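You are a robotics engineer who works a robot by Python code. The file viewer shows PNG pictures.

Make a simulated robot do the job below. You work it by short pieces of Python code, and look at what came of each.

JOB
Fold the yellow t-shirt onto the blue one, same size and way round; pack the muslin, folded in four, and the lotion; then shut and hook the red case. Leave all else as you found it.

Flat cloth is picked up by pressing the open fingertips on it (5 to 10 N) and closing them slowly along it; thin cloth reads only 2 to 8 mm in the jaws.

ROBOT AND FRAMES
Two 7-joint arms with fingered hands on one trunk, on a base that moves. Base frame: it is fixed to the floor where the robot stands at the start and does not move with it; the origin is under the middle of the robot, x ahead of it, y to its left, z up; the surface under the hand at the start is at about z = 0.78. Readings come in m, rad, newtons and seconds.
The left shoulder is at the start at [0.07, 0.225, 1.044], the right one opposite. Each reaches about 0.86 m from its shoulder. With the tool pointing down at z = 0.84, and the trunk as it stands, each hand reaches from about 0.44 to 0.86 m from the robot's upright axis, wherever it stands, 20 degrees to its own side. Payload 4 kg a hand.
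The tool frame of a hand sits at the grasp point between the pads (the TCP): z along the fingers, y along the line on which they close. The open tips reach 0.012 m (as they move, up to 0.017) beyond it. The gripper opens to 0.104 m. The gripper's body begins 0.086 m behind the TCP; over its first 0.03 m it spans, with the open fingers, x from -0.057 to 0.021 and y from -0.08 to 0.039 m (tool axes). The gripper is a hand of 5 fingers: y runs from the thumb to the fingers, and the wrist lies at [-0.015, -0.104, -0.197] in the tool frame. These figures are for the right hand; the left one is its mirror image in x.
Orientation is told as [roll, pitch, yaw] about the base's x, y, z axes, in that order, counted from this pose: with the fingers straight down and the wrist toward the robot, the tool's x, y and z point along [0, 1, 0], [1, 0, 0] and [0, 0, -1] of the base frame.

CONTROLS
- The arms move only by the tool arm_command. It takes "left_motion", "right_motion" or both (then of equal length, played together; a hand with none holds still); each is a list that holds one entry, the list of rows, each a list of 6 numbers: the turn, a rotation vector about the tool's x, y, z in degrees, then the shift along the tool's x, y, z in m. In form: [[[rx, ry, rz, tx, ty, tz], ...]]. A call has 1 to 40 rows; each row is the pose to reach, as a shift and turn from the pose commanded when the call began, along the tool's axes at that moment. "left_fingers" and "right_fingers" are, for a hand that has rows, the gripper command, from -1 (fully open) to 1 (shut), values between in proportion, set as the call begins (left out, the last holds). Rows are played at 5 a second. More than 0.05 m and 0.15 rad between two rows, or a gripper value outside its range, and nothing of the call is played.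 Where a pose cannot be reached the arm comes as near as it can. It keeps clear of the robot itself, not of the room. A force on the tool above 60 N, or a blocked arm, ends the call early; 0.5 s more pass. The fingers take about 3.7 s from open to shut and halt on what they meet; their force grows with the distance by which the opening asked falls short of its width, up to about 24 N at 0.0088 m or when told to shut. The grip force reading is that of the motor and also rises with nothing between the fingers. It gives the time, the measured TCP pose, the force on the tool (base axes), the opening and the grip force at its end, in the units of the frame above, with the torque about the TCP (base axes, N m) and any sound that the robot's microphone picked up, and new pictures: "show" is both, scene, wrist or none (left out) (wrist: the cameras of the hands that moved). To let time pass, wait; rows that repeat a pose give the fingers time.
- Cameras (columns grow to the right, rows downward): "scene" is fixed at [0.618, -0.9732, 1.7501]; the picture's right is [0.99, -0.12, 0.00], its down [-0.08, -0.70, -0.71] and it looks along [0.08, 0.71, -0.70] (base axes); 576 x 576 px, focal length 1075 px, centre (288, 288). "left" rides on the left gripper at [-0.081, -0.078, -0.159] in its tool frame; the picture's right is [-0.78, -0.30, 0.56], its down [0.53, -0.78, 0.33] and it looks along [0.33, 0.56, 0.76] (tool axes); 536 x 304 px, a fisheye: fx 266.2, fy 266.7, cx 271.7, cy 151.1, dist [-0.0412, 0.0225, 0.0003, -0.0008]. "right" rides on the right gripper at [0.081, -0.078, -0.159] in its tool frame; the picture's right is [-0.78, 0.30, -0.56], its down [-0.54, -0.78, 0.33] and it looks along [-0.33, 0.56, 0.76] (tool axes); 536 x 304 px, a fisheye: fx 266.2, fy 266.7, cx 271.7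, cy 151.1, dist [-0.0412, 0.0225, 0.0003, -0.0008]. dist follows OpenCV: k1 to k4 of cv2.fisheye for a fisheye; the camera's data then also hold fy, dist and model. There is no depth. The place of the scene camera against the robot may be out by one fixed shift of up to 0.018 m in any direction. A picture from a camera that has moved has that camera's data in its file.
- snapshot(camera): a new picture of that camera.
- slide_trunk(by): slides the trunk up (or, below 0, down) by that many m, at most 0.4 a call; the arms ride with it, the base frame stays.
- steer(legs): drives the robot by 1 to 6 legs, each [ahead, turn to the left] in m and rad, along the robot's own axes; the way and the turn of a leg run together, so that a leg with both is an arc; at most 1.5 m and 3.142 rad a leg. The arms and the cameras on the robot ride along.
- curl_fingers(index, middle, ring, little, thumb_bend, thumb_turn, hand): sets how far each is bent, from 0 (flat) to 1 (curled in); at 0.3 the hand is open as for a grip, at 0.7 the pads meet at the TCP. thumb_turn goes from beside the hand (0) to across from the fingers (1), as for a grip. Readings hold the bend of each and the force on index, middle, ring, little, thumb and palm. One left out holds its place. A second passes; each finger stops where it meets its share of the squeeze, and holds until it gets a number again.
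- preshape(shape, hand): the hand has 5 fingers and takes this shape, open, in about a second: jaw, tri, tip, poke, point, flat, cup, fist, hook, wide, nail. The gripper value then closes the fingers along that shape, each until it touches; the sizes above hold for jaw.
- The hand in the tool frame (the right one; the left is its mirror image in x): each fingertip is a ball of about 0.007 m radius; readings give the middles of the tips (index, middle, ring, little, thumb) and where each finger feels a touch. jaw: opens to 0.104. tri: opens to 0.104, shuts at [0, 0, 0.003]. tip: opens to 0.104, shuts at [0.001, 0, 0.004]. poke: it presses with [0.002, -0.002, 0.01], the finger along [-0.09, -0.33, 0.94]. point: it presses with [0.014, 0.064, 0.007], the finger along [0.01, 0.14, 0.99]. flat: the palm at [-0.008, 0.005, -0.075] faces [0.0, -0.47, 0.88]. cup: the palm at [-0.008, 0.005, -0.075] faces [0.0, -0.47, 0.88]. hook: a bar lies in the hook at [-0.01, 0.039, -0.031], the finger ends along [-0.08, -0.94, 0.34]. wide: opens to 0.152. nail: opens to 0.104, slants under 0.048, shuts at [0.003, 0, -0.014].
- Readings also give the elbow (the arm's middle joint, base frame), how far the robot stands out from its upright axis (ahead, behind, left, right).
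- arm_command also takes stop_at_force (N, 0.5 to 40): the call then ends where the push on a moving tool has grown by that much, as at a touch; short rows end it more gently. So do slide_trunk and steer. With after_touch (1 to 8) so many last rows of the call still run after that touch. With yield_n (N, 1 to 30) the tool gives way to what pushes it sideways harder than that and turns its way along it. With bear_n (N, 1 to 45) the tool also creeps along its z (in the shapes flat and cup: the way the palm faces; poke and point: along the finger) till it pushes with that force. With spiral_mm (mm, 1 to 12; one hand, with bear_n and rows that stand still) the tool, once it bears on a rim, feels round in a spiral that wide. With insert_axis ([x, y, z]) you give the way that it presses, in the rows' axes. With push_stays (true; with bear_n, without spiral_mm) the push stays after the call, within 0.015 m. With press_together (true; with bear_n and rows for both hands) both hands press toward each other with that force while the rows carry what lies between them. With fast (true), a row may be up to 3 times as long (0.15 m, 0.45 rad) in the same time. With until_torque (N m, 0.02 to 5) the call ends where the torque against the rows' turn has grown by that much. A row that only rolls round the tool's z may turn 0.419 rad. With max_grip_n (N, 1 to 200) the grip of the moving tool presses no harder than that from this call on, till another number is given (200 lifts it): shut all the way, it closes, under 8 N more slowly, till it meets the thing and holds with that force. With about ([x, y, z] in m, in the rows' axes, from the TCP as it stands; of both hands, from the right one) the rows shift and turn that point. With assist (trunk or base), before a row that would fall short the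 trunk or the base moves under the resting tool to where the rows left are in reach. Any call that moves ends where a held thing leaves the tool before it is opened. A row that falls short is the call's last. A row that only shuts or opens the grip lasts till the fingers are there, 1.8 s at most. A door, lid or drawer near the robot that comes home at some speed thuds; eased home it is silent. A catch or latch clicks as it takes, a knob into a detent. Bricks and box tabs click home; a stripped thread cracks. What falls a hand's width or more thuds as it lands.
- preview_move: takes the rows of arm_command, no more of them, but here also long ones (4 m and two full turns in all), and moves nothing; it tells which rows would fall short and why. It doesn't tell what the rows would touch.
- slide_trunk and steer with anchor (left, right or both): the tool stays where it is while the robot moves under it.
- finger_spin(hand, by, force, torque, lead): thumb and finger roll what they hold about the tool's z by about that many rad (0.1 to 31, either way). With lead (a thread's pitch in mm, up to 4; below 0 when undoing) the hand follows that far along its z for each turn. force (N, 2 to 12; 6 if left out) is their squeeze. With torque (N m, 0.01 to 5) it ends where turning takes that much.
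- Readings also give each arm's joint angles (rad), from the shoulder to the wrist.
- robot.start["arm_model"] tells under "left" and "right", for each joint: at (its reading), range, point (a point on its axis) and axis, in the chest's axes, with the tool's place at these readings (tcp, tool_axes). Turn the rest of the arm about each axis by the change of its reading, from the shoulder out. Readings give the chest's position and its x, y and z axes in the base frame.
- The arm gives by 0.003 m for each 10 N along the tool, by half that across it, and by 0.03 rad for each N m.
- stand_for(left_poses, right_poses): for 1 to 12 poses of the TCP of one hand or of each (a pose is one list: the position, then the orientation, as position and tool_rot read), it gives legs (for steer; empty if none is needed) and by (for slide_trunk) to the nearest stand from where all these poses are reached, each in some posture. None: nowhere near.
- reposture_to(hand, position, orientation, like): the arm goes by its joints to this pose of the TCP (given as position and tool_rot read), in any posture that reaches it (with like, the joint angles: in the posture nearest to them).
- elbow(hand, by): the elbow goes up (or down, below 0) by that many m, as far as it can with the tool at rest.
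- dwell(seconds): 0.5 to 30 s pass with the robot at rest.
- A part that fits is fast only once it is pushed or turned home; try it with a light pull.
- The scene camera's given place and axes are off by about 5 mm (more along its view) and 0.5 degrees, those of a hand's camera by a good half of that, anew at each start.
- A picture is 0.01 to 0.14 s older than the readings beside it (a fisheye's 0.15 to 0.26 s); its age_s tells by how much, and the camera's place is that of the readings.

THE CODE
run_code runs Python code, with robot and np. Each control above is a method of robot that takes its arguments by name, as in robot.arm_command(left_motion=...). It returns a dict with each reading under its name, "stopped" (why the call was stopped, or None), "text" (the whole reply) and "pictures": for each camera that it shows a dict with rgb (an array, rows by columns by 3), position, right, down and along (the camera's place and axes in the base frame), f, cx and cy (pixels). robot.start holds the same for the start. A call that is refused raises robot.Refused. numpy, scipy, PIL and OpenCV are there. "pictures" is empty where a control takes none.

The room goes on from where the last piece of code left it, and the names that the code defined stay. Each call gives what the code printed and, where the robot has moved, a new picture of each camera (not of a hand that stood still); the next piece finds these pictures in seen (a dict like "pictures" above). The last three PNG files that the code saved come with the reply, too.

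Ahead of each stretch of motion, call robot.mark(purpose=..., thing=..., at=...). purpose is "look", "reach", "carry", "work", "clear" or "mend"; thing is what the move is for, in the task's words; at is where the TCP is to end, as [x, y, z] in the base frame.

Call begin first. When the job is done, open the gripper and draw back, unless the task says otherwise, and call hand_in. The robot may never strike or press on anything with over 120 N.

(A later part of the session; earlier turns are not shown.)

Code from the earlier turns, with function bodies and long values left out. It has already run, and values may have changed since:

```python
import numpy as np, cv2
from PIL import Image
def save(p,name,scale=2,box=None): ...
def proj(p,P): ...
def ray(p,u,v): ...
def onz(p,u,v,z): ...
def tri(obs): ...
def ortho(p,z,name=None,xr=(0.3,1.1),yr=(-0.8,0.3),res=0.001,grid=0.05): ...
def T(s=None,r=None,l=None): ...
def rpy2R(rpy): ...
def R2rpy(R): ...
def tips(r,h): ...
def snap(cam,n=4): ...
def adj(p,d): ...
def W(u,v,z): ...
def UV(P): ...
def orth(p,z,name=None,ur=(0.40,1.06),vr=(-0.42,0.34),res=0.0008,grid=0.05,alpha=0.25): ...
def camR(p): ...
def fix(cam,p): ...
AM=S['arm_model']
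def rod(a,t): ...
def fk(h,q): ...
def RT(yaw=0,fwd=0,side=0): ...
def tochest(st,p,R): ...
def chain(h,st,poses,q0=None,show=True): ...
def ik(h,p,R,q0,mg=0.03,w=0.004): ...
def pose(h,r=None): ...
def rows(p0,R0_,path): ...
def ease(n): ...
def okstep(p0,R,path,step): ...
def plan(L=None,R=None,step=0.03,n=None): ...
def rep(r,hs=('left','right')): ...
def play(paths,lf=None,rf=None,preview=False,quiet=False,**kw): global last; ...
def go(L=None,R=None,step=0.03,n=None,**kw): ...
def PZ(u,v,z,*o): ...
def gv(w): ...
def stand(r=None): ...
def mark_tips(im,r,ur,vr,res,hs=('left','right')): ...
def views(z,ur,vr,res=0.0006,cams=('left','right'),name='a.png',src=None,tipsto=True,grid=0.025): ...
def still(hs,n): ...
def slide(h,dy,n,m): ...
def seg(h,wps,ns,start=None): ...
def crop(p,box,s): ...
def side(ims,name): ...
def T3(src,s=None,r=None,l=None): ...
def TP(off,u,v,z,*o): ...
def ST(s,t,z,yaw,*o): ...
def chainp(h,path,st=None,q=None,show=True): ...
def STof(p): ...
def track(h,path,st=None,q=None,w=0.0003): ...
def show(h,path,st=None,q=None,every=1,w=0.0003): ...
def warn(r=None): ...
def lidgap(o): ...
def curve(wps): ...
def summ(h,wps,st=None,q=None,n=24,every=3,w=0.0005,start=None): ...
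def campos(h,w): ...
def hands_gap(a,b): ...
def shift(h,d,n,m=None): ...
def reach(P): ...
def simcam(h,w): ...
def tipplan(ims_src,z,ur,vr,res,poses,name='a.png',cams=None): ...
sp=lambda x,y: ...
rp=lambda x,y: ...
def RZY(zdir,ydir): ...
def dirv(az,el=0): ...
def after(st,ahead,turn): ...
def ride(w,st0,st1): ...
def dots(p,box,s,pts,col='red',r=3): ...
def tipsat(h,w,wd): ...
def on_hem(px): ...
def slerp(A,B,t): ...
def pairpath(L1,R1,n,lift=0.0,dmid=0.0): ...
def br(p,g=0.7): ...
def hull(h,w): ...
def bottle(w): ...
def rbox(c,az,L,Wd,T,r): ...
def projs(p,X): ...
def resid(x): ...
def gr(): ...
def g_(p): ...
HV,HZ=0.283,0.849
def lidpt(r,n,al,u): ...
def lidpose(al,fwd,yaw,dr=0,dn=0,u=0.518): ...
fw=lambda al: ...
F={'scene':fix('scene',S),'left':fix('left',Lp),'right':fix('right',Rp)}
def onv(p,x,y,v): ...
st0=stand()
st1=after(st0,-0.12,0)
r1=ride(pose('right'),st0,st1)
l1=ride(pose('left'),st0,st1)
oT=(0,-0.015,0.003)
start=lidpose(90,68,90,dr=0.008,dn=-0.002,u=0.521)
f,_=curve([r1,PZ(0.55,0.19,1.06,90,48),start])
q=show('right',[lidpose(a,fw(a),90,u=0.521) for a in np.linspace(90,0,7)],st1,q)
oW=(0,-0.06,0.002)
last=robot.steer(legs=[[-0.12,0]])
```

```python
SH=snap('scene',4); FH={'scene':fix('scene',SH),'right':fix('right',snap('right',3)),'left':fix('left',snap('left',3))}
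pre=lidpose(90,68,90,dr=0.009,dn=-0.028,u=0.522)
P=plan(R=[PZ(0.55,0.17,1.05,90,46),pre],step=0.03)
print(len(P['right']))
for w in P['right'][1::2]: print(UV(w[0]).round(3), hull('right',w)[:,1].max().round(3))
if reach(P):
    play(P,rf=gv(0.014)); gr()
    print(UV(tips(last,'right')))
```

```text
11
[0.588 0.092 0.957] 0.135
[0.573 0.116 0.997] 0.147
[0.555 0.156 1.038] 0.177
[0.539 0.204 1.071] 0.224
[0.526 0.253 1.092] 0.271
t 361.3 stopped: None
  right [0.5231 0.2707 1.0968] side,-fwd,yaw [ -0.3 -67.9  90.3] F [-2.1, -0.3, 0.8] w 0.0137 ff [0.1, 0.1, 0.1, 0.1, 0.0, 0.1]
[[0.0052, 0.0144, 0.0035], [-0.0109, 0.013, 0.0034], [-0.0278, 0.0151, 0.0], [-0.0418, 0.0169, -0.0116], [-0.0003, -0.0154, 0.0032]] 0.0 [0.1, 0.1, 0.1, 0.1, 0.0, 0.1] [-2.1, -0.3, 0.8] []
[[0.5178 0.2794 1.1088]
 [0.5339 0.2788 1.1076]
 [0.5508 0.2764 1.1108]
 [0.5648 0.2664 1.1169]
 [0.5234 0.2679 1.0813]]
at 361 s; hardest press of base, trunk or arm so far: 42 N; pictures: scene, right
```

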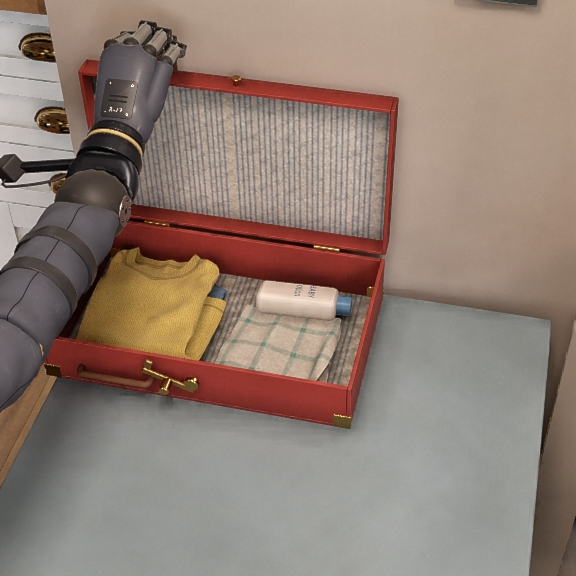

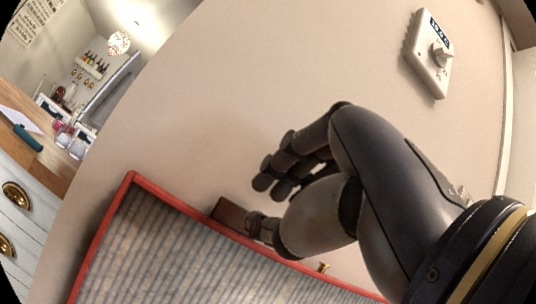

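```python
Rp=snap('right',4); Lp=snap('left',3); S=snap('scene',3)
F={'scene':fix('scene',S),'left':fix('left',Lp),'right':fix('right',Rp)}
pts=[W(0.50,0.302,1.086),W(0.545,0.302,1.086),W(0.50,0.302,1.067),W(0.432,0.282,1.067),W(0.50,0.282,1.067),W(0.56,0.282,1.067),W(0.617,0.294,1.076)]+list(tips(last,'right'))
Image.fromarray(dots(F['right'],(110,130,350,290),5,pts,'cyan')).save('a.png')
Image.fromarray(dots(F['left'],(110,0,270,120),6,pts,'cyan')).save('b.png')
```

```text
at 361 s; hardest press of base, trunk or arm so far: 42 N; pictures: a.png, b.png
```

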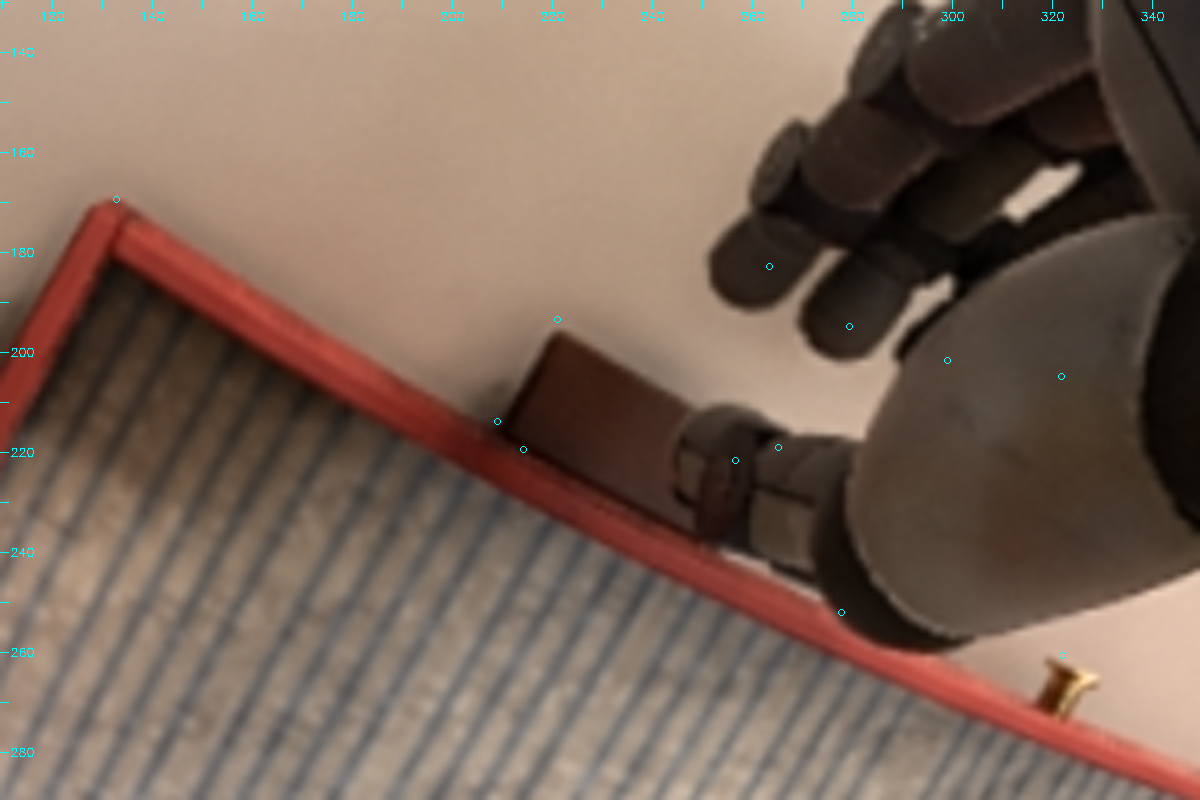

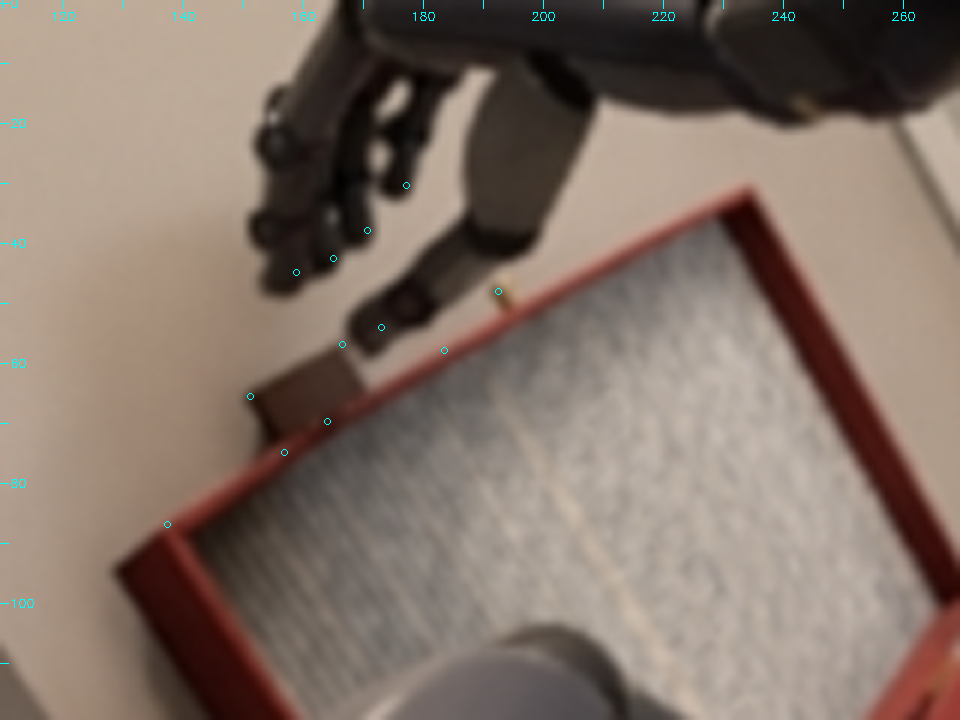

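```python
a=TP(oT,0.522,0.2885,1.0815,90,68,0); b=TP(oT,0.522,0.2895,1.0735,90,68,0)
P={'right':seg('right',[a,b],[3,4])}
robot.mark(purpose='reach',thing='tab of the lid',at=b[0].tolist())
if reach(P):
    play(P,stop_at_force=5); gr(); print(UV(tips(last,'right')))
    print(last['text'][-900:])
```

```text
t 363.4 stopped: None
  right [0.5223 0.2923 1.0896] side,-fwd,yaw [ -0.4 -68.   90.3] F [-2.2, -0.9, 2.0] w 0.0139 ff [1.2, 0.0, 0.0, 0.1, 0.4, 0.0]
[[0.0065, 0.0134, 0.0033], [-0.0109, 0.013, 0.0034], [-0.0278, 0.0151, 0.0], [-0.0418, 0.0169, -0.0116], [-0.0003, -0.0154, 0.0032]] 0.2 [1.2, 0.0, 0.0, 0.1, 0.4, 0.0] [-2.2, -0.9, 2.0] [('right_touch', [[0.0073, 0.0133, 0.0115], None, None, None, [0.003, -0.0227, 0.0057]])]
[[0.5158 0.3004 1.1008]
 [0.5332 0.3003 1.1004]
 [0.5501 0.2979 1.1037]
 [0.5641 0.2878 1.1097]
 [0.5227 0.2895 1.0741]]
ght_moment: [-0.08, 0.04, -0.1]
right_grip_width: 0.0139
right_grip_force: 0.2
right_shape: jaw
right_bend: [0.65, 0.65, 0.64, 0.64, 0.65, 1.0]
right_finger forces: [1.2, 0.0, 0.0, 0.1, 0.4, 0.0]
right_fingertips: [[0.0065, 0.0134, 0.0033], [-0.0109, 0.013, 0.0034], [-0.0278, 0.0151, 0.0], [-0.0418, 0.0169, -0.0116], [-0.0003, -0.0154, 0.0032]]
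right_touch: [[0.0073, 0.0133, 0.0115], -, -, -, [0.003, -0.0227, 0.0057]]
right_joint angles: [0.963, 0.405, -1.286, 1.306, 0.99, 0.384, 0.038]
right_elbow: [0.404, -0.398, 1.115]
right joints allow a turn about the tool's z of: [0.349, -3.316]
trunk travel left (down, up): [-0.783, 0.157]
robot x, y, heading: [-0.018, -0.1941, 0.352]
stands out: [0.71, 0.27, 0.53, 0.42]
chest position: [-0.0212, -0.1948, 1.2878]
chest axes: [[0.9385, 0.3451, 0.0001], [-0.3451, 0.9385, 0.0003], [0.0, -0.0003, 1.0]]
hardest press of base, trunk or arm so far: 42 N
at 363 s; hardest press of base, trunk or arm so far: 42 N; pictures: scene, right
```

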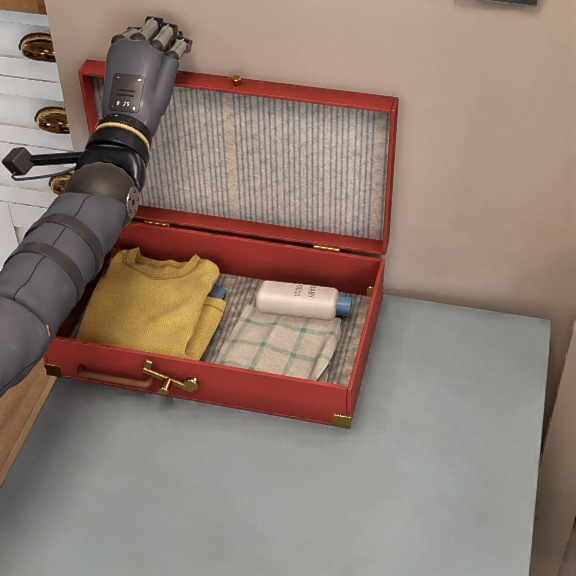

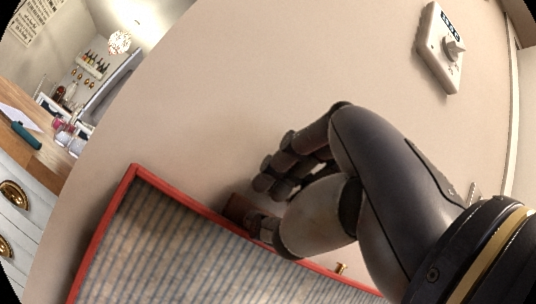

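```python
def lp(al,fwd,r,n,u=0.522,yaw=90): return TP(oT,*lidpt(r,n,al,u),yaw,fwd,0)
path=[lp(89.8,68,0.2238,0.0065)]+[lp(a,np.interp(a,[60,90],[60,68]),r,0.0065) for a,r in ((88.5,0.2237),(86,0.2237),(82.5,0.2239),(78.5,0.2242),(75,0.2246),(72.5,0.225),(72,0.2252))]
P={'right':path}
robot.mark(purpose='work',thing='shut the lid of the red case',at=lp(0,52,0.2275,0.011)[0].tolist())
if reach(P):
    play(P); gr(); print(UV(tips(last,'right')))
    Lp=snap('left',3); save(Lp,'l.png',4,(90,0,330,160))
```

```text
t 365.4 stopped: None
  right [0.5215 0.2228 1.0807] side,-fwd,yaw [  0.5 -63.1  89.3] F [-1.1, 0.4, 5.0] w 0.014 ff [0.0, 0.0, 0.0, 0.1, 4.3, 0.1]
[[0.0067, 0.0148, 0.0042], [-0.0109, 0.013, 0.0034], [-0.0278, 0.0151, 0.0], [-0.0418, 0.0169, -0.0116], [-0.0004, -0.0139, 0.0037]] 0.1 [0.0, 0.0, 0.0, 0.1, 4.3, 0.1] [-1.1, 0.4, 5.0] [('right_touch', [None, None, None, None, [0.0022, -0.0161, 0.0127]])]
[[0.5148 0.2333 1.092 ]
 [0.5324 0.2317 1.0907]
 [0.5493 0.2295 1.0941]
 [0.5633 0.2199 1.1008]
 [0.5218 0.2198 1.0666]]
at 365 s; hardest press of base, trunk or arm so far: 42 N; pictures: scene, right, l.png
```

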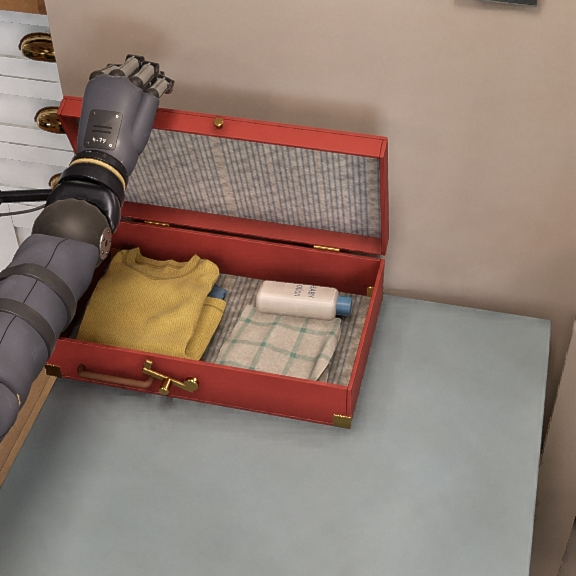

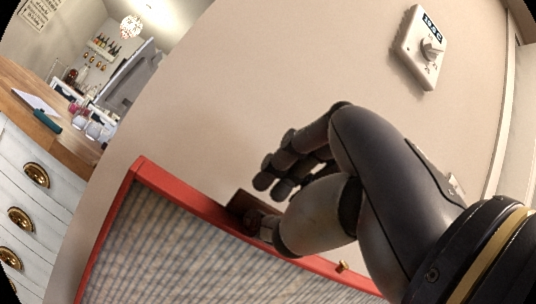

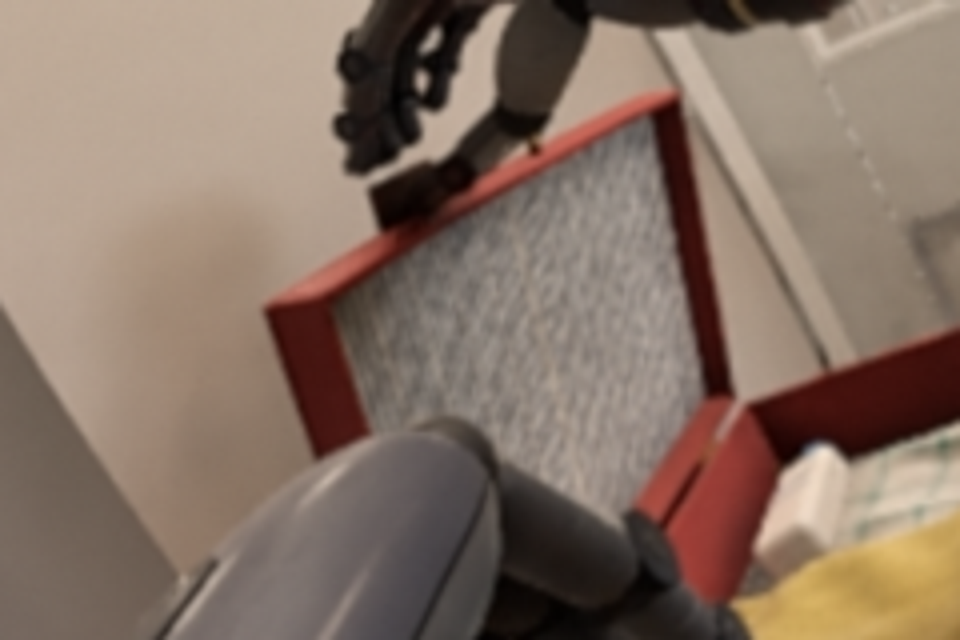

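```python
al=72-(72-14)*np.array(ease(12))
path=[lp(a,np.interp(a,[0,60,90],[52,60,68]),np.interp(a,[60,72],[0.2272,0.2255]),0.0065) for a in al]
P={'right':path}; print(al.round(1))
if reach(P):
    play(P); gr(); t=UV(tips(last,'right')); print(t, np.hypot(t[4,1]-HV,t[4,2]-HZ))
    Lp=snap('left',3); save(Lp,'l.png',4,(200,20,440,240))
```

```text
[69.3 65.5 60.8 55.3 49.3 43.  36.7 30.7 25.2 20.5 16.7 14. ]
t 368.3 stopped: None
  right [0.5223 0.0723 0.9216] side,-fwd,yaw [  0.1 -54.2  90.2] F [0.8, 0.3, 1.1] w 0.0153 ff [0.0, 0.2, 0.1, 0.1, 0.8, 0.1]
[[0.0067, 0.0148, 0.0042], [-0.0109, 0.013, 0.0034], [-0.0278, 0.0151, 0.0], [-0.0418, 0.0169, -0.0116], [-0.0012, -0.014, 0.0034]] 0.2 [0.0, 0.2, 0.1, 0.1, 0.8, 0.1] [0.8, 0.3, 1.1] [('right_touch', [None, None, None, None, [-0.0007, -0.0086, -0.0001]])]
[[0.5155 0.0843 0.9312]
 [0.5331 0.0827 0.9301]
 [0.55   0.0813 0.9338]
 [0.5641 0.073  0.942 ]
 [0.5235 0.0669 0.9083]] 0.22408859854977
at 368 s; hardest press of base, trunk or arm so far: 42 N; pictures: scene, right, l.png
```

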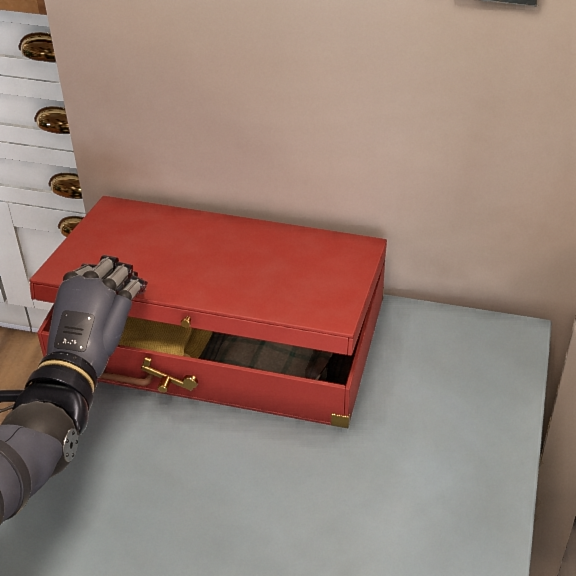

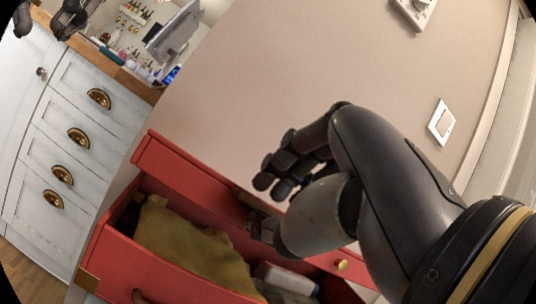

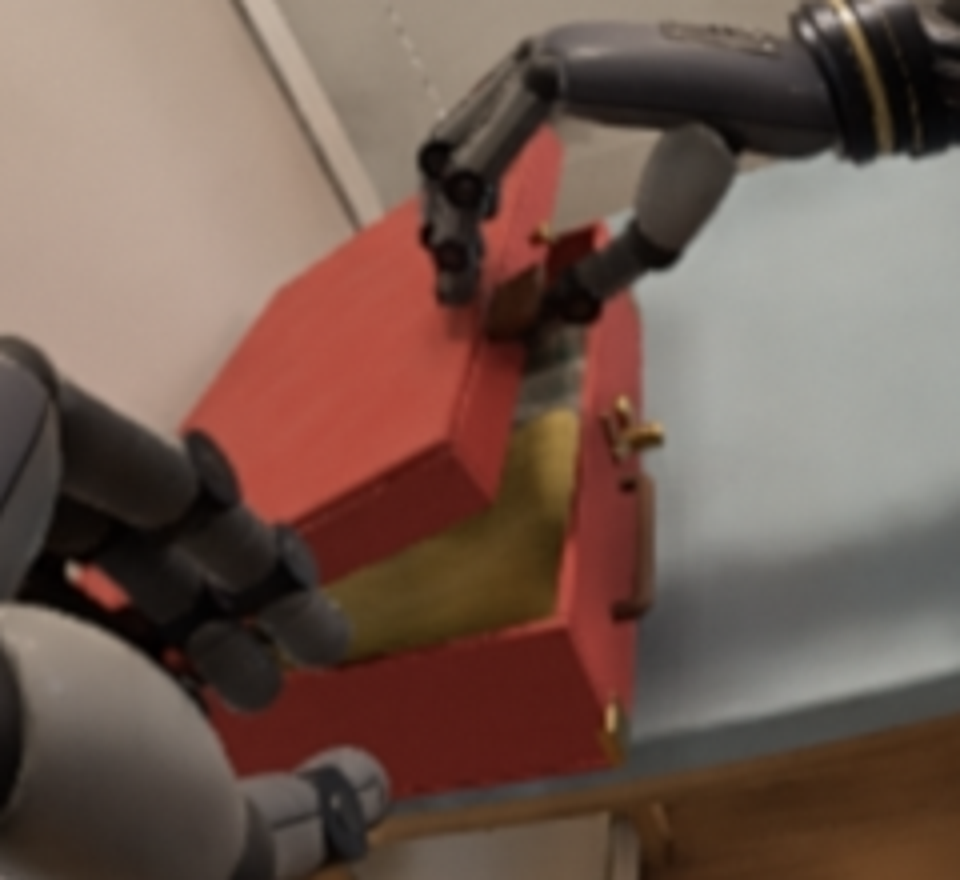

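```python
path=[lp(a,np.interp(a,[0,14],[52,54]),np.interp(a,[0,14],[0.2295,0.227]),0.0065) for a in (12,9.8,7.7,5.8,4.2,2.9,1.9,1.1,0.5)]
P={'right':path}
if reach(P):
    play(P,stop_at_force=6); gr(); t=UV(tips(last,'right')); print(t)
    print([l for l in last['text'].split('\n') if 'sound' in l or 'heard' in l])
    Lp=snap('left',3); save(Lp,'l.png',4,(200,40,440,240))
    S=snap('scene',3); Image.fromarray(crop(S,(20,260,400,440),3)).save('a.png')
```

```text
t 371.1 stopped: None
  right [0.5226 0.0601 0.8727] side,-fwd,yaw [  0.  -52.1  89.8] F [-1.1, 0.1, 4.0] w 0.0153 ff [0.4, 3.3, 0.1, 0.1, 2.1, 0.0]
[[0.0055, 0.015, 0.0038], [-0.0106, 0.015, 0.0041], [-0.0278, 0.0151, 0.0], [-0.0418, 0.0169, -0.0116], [0.0, -0.0164, 0.0029]] 0.1 [0.4, 3.3, 0.1, 0.1, 2.1, 0.0] [-1.1, 0.1, 4.0] [('right_touch', [[0.0062, 0.0101, 0.0081], [-0.0137, 0.012, 0.0124], None, None, [-0.0007, -0.0137, -0.0065]])]
[[0.5171 0.0723 0.8822]
 [0.5332 0.0725 0.882 ]
 [0.5504 0.0692 0.8846]
 [0.5644 0.0611 0.8932]
 [0.5225 0.0523 0.858 ]]
[]
at 371 s; hardest press of base, trunk or arm so far: 42 N; pictures: scene, right, l.png, a.png
```

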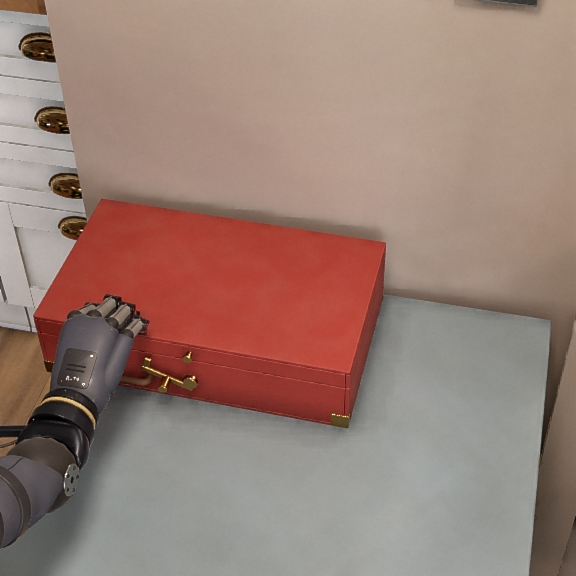

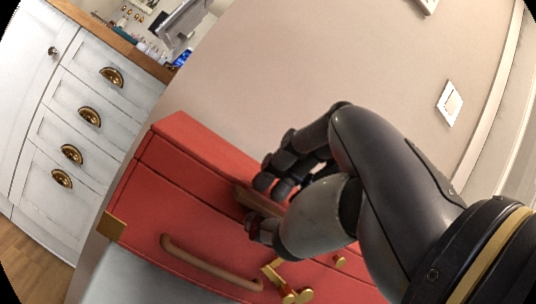

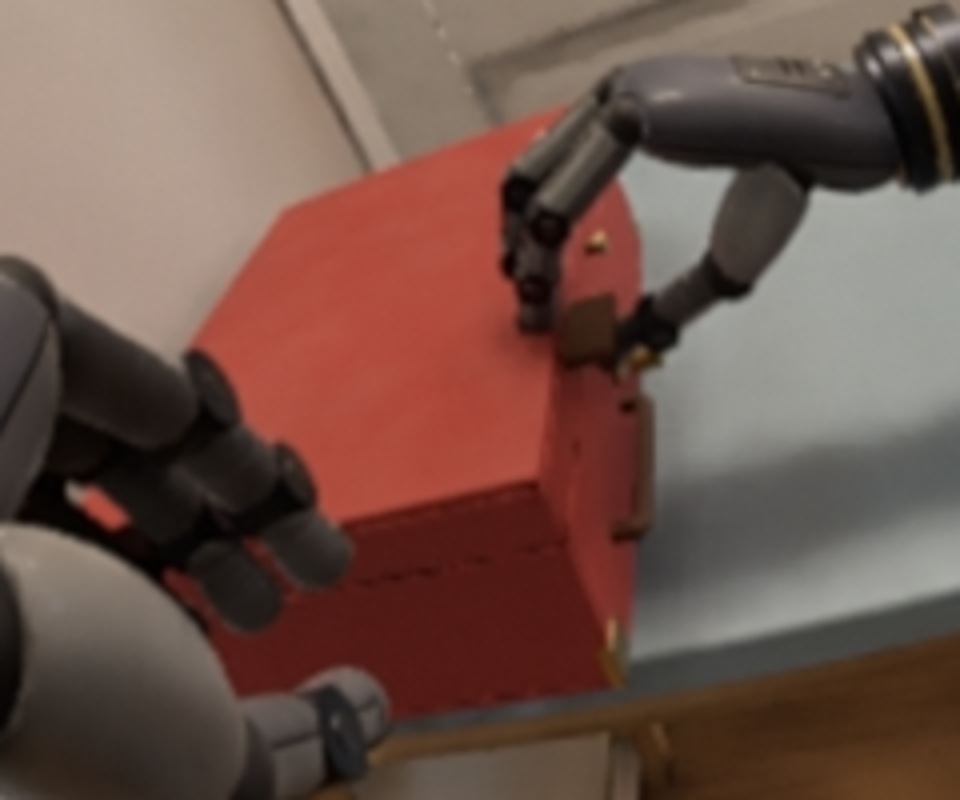

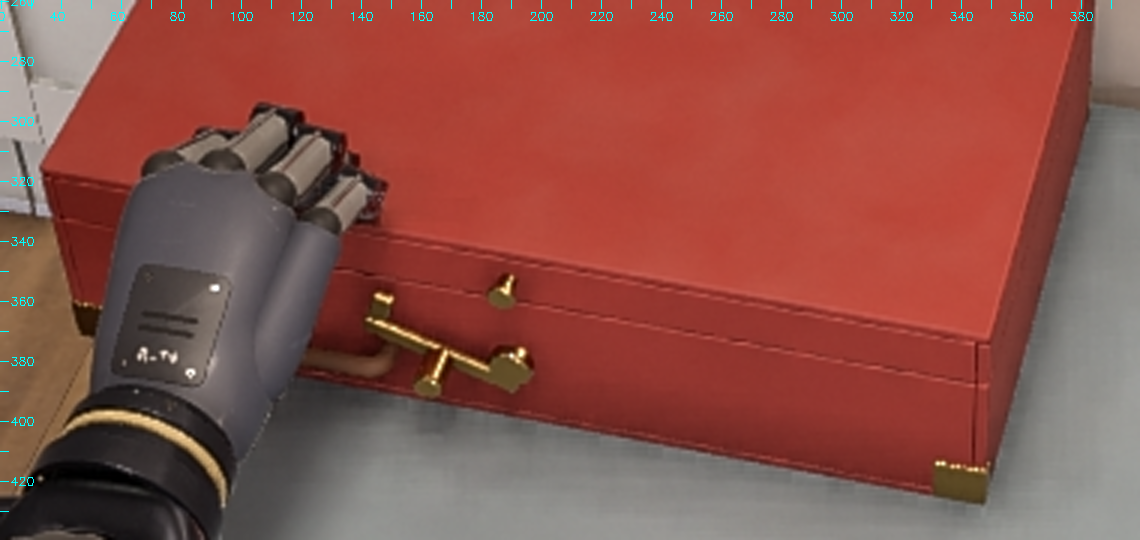

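```python
Rp=snap('right',4); S=snap('scene',6)
F={'scene':fix('scene',S),'left':fix('left',Lp),'right':fix('right',Rp)}
Image.fromarray(crop(S,(130,340,215,400),12)).save('a.png')
Image.fromarray(crop(Rp,(240,235,360,304),9)).save('b.png')
```

```text
at 371 s; hardest press of base, trunk or arm so far: 42 N; pictures: a.png, b.png
```

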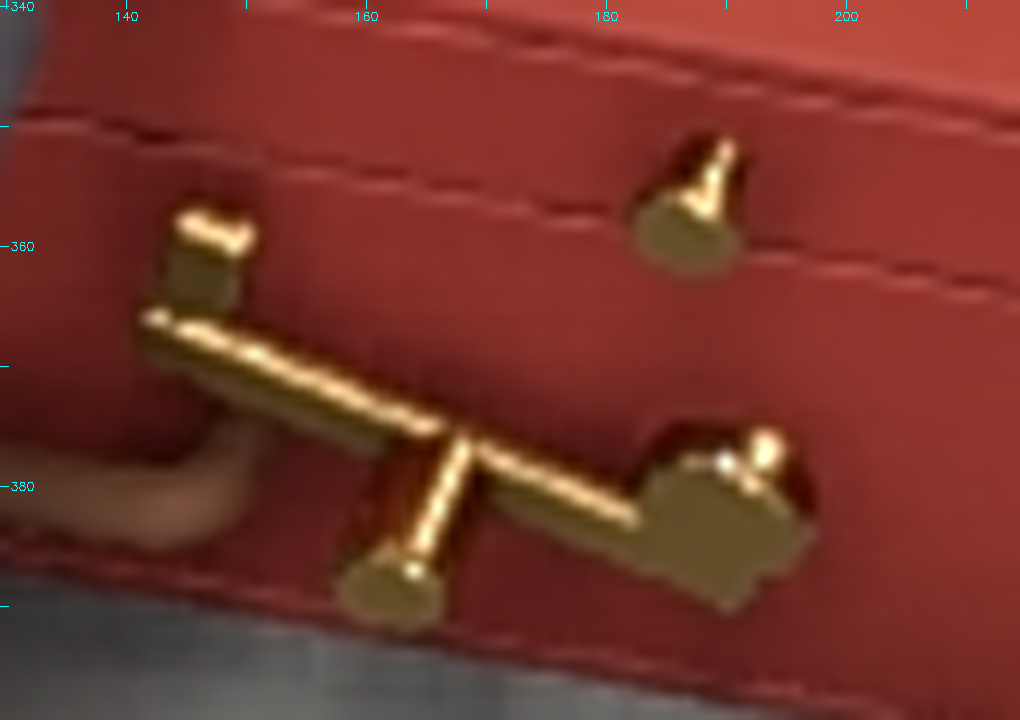

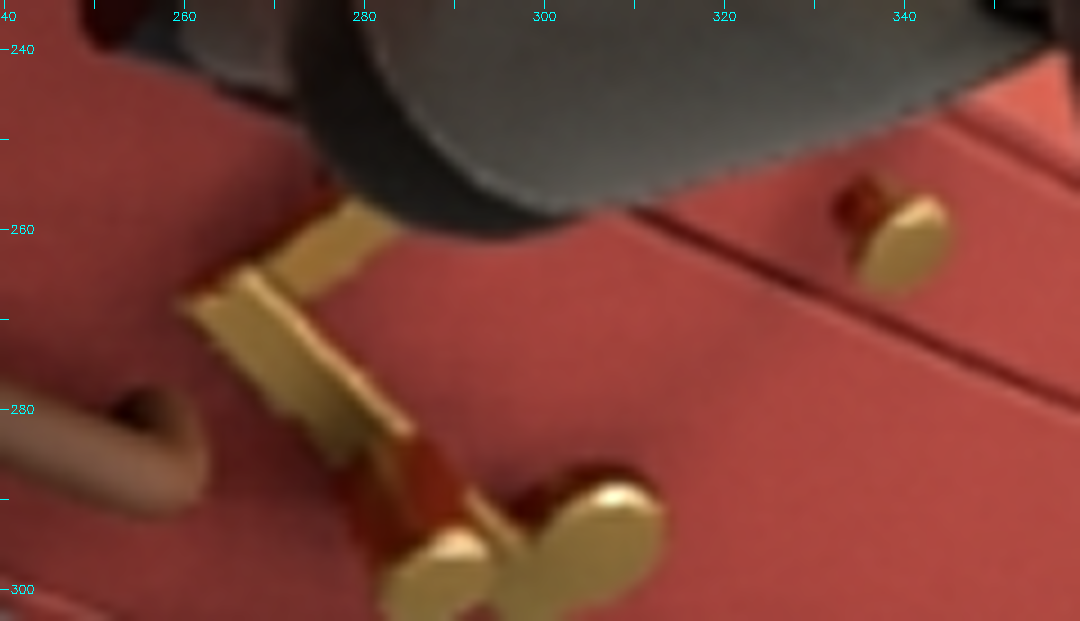

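```python
print('knob end',T3(F,s=(162,388.7),r=(288.3,299.5)))
print('pivot face',T3(F,s=(189,383.3),r=(305.5,296)))
print('peg head',T3(F,s=(186.7,358.7),r=(340,262)))
print('bar end top',T3(F,s=(142,366),r=(266.5,264.5)))
print('bar end low',T3(F,s=(141,369.3),r=(260,268.5)))
for n,q in (('pivot',(189,383.3)),('bar top a',(146,366.8)),('bar top b',(182,382.7)),('bar low a',(141,369.3)),('bar low b',(190,390.5)),('finger top',(147,358.7))): print(n,onv(F['scene'],*q,0.058))
# thumb model
def seg_cyl(a,b,c,v0=0.042,v1=0.058,R=0.0055):
    p=np.linspace(a,b,60); dr=np.maximum(np.hypot(p[:,0]-c[0],p[:,2]-c[1])-R,0); dv=np.maximum(np.maximum(v0-p[:,1],p[:,1]-v1),0)
    return np.hypot(dr,dv).min()
def simhook(tp,yaw,fwd,piv=(0.615,0.816),rk=0.028,err=(0,0,0),th0=1.5):
    d=UV(RT(yaw,fwd-11,0)[:,2]); th=th0; out=[]
    for a,b in zip(tp[:-1],tp[1:]):
        for t in np.linspace(0,1,10):
            p=np.array(a)*(1-t)+np.array(b)*t+err
            while seg_cyl(p,p-0.04*d,(piv[0]-rk*np.cos(np.radians(th)),piv[1]+rk*np.sin(np.radians(th))))<0.0083 and th<140: th+=0.25
        out.append(th)
    return out
tp=[(0.582,0.028,0.797),(0.587,0.045,0.7965)]+[(0.615-0.0295*np.cos(np.radians(t)),0.046,0.816+0.0295*np.sin(np.radians(t))) for t in (-22,-8,6,20,33,43,49)]
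print(np.round(tp,4))
for yaw in (90,70,55):
    print(yaw,simhook(tp,yaw,60))
for e in np.vstack([np.eye(3)*0.003,-np.eye(3)*0.003]): print(e,simhook(tp,70,60,err=e))
```

```text
knob end (array([0.5853, 0.0434, 0.8134]), array([0.0012, 0.0012]))
pivot face (array([0.613 , 0.0582, 0.8136]), array([0.0009, 0.0009]))
peg head (array([0.6149, 0.055 , 0.86  ]), array([0.0008, 0.0008]))
bar end top (array([0.557 , 0.0606, 0.8278]), array([0.0005, 0.0005]))
bar end low (array([0.555 , 0.0608, 0.8215]), array([0.0002, 0.0002]))
pivot [0.61306661 0.058      0.81532578]
bar top a [0.56289562 0.058      0.83135736]
bar top b [0.6046466  0.058      0.81414686]
bar low a [0.55622534 0.058      0.82535151]
bar low b [0.61324674 0.058      0.80246302]
finger top [0.56564587 0.058      0.84589429]
[[0.582  0.028  0.797 ]
 [0.587  0.045  0.7965]
 [0.5876 0.046  0.8049]
 [0.5858 0.046  0.8119]
 [0.5857 0.046  0.8191]
 [0.5873 0.046  0.8261]
 [0.5903 0.046  0.8321]
 [0.5934 0.046  0.8361]
 [0.5956 0.046  0.8383]]
90 [1.5, 18.75, 31.5, 43.25, 54.75, 65.25, 73.5, 78.5]
70 [1.5, 18.25, 29.0, 39.75, 51.0, 61.75, 71.0, 76.75]
55 [1.5, 18.0, 27.5, 37.75, 49.0, 60.75, 70.75, 76.75]
[0.003 0.    0.   ] [1.5, 19.75, 32.25, 44.25, 56.0, 67.5, 76.5, 82.5]
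[0.    0.003 0.   ] [4.5, 22.5, 32.0, 41.5, 51.5, 61.75, 71.0, 76.75]
[0.    0.    0.003] [5.5, 24.0, 34.0, 43.5, 53.75, 64.0, 73.0, 78.25]
[-0.003 -0.    -0.   ] [1.5, 15.5, 25.0, 34.75, 45.25, 56.0, 65.25, 71.0]
[-0.    -0.003 -0.   ] [1.5, 13.5, 25.5, 37.5, 49.5, 61.5, 70.75, 76.75]
[-0.    -0.    -0.003] [1.5, 12.5, 24.0, 35.5, 47.5, 59.25, 68.5, 74.5]
at 371 s; hardest press of base, trunk or arm so far: 42 N; pictures: none, as the robot has not moved
```

```python
oW=(0,-0.06,0.002)
pre=TP(oW,0.582,0.024,0.7975,72,60,0)
p0,R0_=pose('right')
mid=(p0+W(0.012,-0.016,0.0005),RT(86,54,0))
P=plan(R=[mid,pre],n=15)
for i,w in enumerate(P['right']):
    wd_=min(0.104,0.0153+0.028*0.2*(i+1)); t=UV(tipsat('right',w,wd_))
    print(i,UV(w[0]).round(3),'thumb',t[3].round(3),'mid finger',t[1].round(3))
robot.mark(purpose='reach',thing='knob of the hook',at=pre[0].tolist())
print(reach(P))
```

```text
0 [0.524 0.057 0.873] thumb [0.524 0.048 0.856] mid finger [0.536 0.071 0.885]
1 [0.527 0.052 0.873] thumb [0.527 0.042 0.854] mid finger [0.539 0.068 0.888]
2 [0.531 0.048 0.873] thumb [0.53  0.036 0.852] mid finger [0.542 0.064 0.89 ]
3 [0.534 0.044 0.873] thumb [0.533 0.031 0.85 ] mid finger [0.546 0.062 0.893]
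4 [0.538 0.043 0.873] thumb [0.536 0.028 0.847] mid finger [0.551 0.062 0.895]
5 [0.542 0.042 0.872] thumb [0.54  0.026 0.844] mid finger [0.556 0.062 0.897]
6 [0.547 0.042 0.871] thumb [0.545 0.025 0.84 ] mid finger [0.561 0.063 0.898]
7 [0.553 0.042 0.869] thumb [0.55  0.024 0.836] mid finger [0.568 0.064 0.898]
8 [0.559 0.042 0.866] thumb [0.555 0.023 0.83 ] mid finger [0.575 0.065 0.899]
9 [0.565 0.044 0.864] thumb [0.561 0.023 0.825] mid finger [0.582 0.067 0.898]
10 [0.571 0.045 0.861] thumb [0.566 0.024 0.819] mid finger [0.589 0.069 0.898]
11 [0.577 0.046 0.858] thumb [0.571 0.024 0.814] mid finger [0.596 0.071 0.898]
12 [0.583 0.048 0.855] thumb [0.576 0.025 0.808] mid finger [0.602 0.074 0.898]
13 [0.587 0.05  0.852] thumb [0.58  0.026 0.804] mid finger [0.607 0.076 0.898]
14 [0.591 0.051 0.85 ] thumb [0.583 0.026 0.799] mid finger [0.611 0.078 0.898]
True
at 371 s; hardest press of base, trunk or arm so far: 42 N; pictures: scene
```

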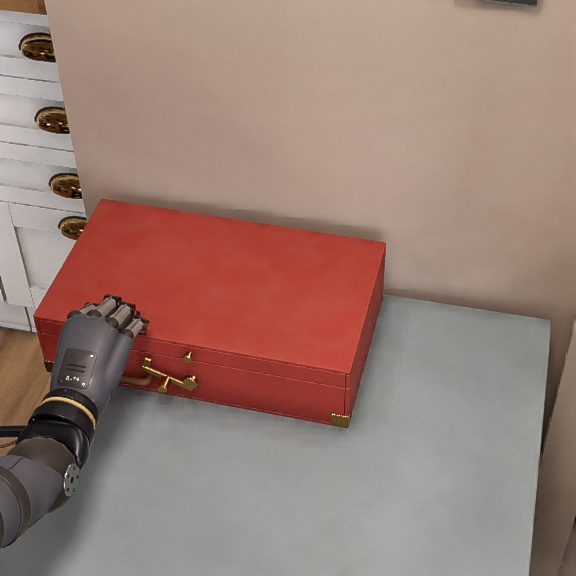

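```python
play(P,rf=-1); gr(); print(UV(tips(last,'right')))
Rp=snap('right',4); Lp=snap('left',3); S=snap('scene',3)
F={'scene':fix('scene',S),'left':fix('left',Lp),'right':fix('right',Rp)}
pts=[W(0.5853,0.0434,0.8134),W(0.613,0.0582,0.8136),W(0.6149,0.055,0.86),W(0.557,0.0606,0.8278)]+list(tips(last,'right'))
Image.fromarray(dots(F['right'],(130,150,330,304),5,pts,'cyan')).save('a.png')
Image.fromarray(dots(F['left'],(300,70,440,200),7,pts,'cyan')).save('b.png')
```

```text
t 374.5 stopped: None
  right [0.59   0.051  0.8498] side,-fwd,yaw [ -0.3 -59.8  72.6] F [-1.5, -0.6, 0.1] w 0.0982 ff [0.0, 0.1, 0.1, 0.0, 0.0, 0.1]
[[0.0063, 0.0588, 0.003], [-0.0102, 0.0591, 0.0046], [-0.0267, 0.0596, 0.0004], [-0.0428, 0.0562, -0.0181], [0.0004, -0.0599, 0.0006]] 0.0 [0.0, 0.1, 0.1, 0.0, 0.0, 0.1] [-1.5, -0.6, 0.1] []
[[0.5937 0.0836 0.8991]
 [0.6099 0.08   0.8986]
 [0.6246 0.0718 0.9012]
 [0.6345 0.0501 0.9076]
 [0.5808 0.0229 0.7977]]
at 375 s; hardest press of base, trunk or arm so far: 42 N; pictures: scene, right, a.png, b.png
```

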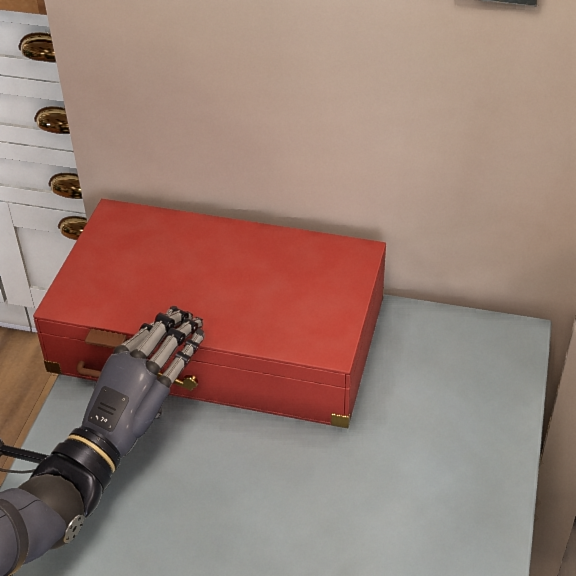

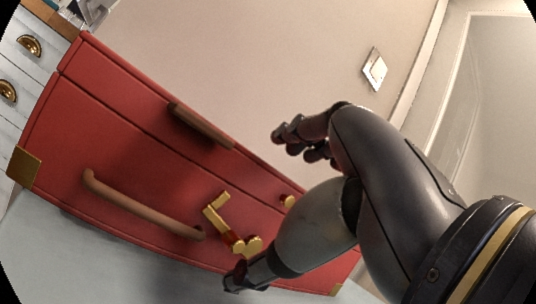

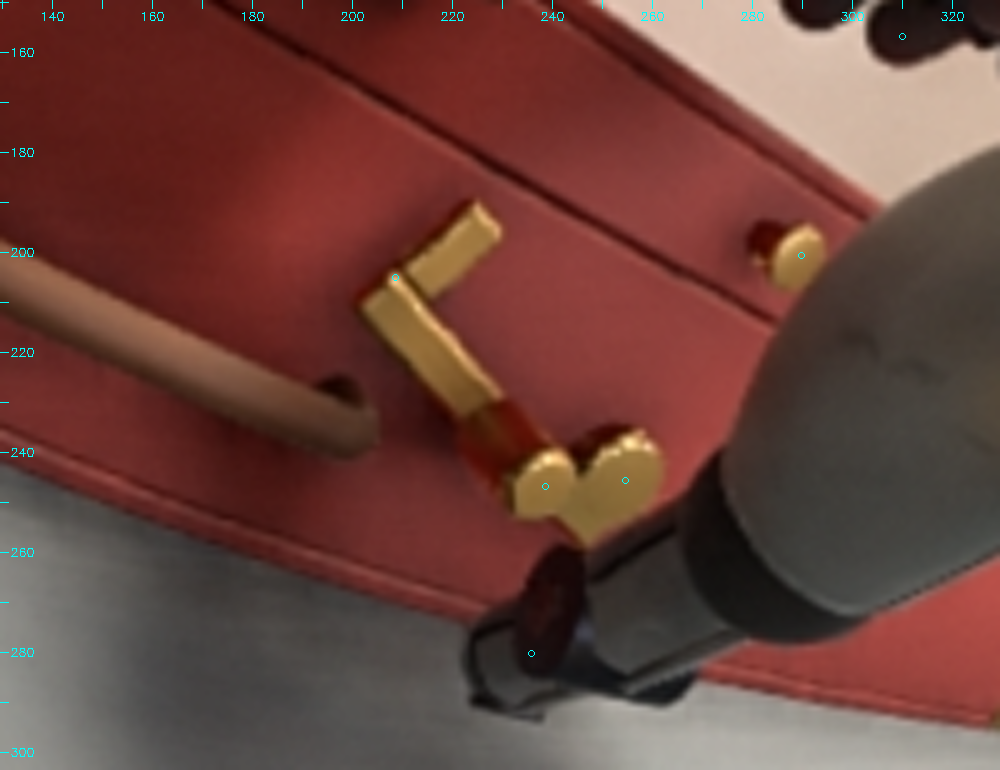

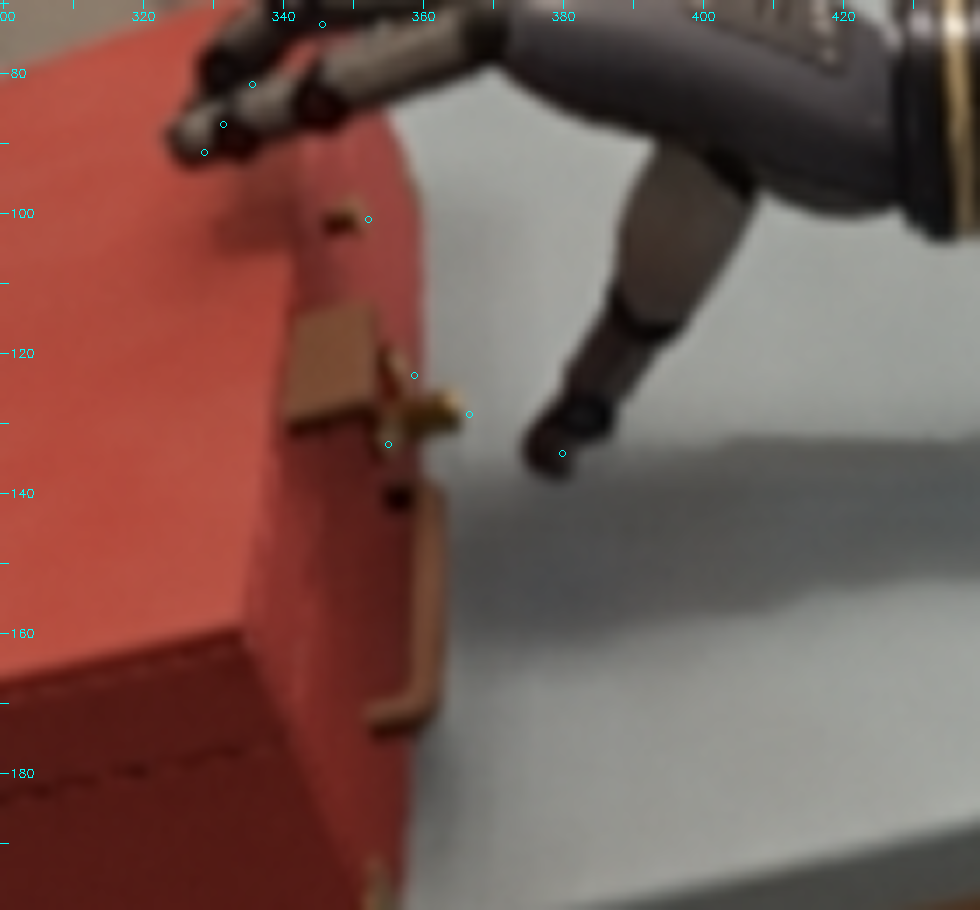

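```python
PU,PZv=0.613,0.8136
arc=lambda t,r=0.029,v=0.047:(PU-r*np.cos(np.radians(t)),v,PZv+r*np.sin(np.radians(t)))
tp=[(0.5835,0.031,0.7965),(0.5855,0.040,0.7963),(0.587,0.046,0.7985)]+[arc(t) for t in (-20,-8,4,16,27,36,42,45)]
print(simhook([(0.582,0.024,0.7975)]+tp,72,60,piv=(PU,PZv),rk=0.0277,th0=0))
P={'right':[TP(oW,*p,72,60,0) for p in tp]}
robot.mark(purpose='work',thing='swing the hook over the peg',at=P['right'][-1][0].tolist())
if reach(P):
    play(P,stop_at_force=6); gr(); print(UV(tips(last,'right'))[4])
    print([l for l in last['text'].split('\n') if 'sound' in l or 'heard' in l or 'click' in l])
    Rp=snap('right',4); F['right']=fix('right',Rp)
    Image.fromarray(crop(Rp,(160,180,330,304),6)).save('a.png')
```

```text
[0, 0, 10.75, 22.0, 31.0, 40.0, 49.0, 57.75, 65.25, 70.5, 73.25]
t 377.7 stopped: None
  right [0.6012 0.0738 0.8869] side,-fwd,yaw [ -0.  -59.8  71.8] F [-3.1, 1.1, -0.7] w 0.094 ff [0.0, 0.0, 0.0, 0.1, 2.2, 0.0]
[[0.0063, 0.0588, 0.003], [-0.0102, 0.0591, 0.0046], [-0.0267, 0.0596, 0.0004], [-0.0424, 0.0562, -0.0184], [0.0018, -0.0555, 0.0016]] 0.0 [0.0, 0.0, 0.0, 0.1, 2.2, 0.0] [-3.1, 1.1, -0.7] [('right_touch', [None, None, None, None, [-0.004, -0.0541, 0.0028]])]
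[0.5912 0.0491 0.8381]
[]
at 380 s; hardest press of base, trunk or arm so far: 42 N; pictures: scene, right, a.png
```

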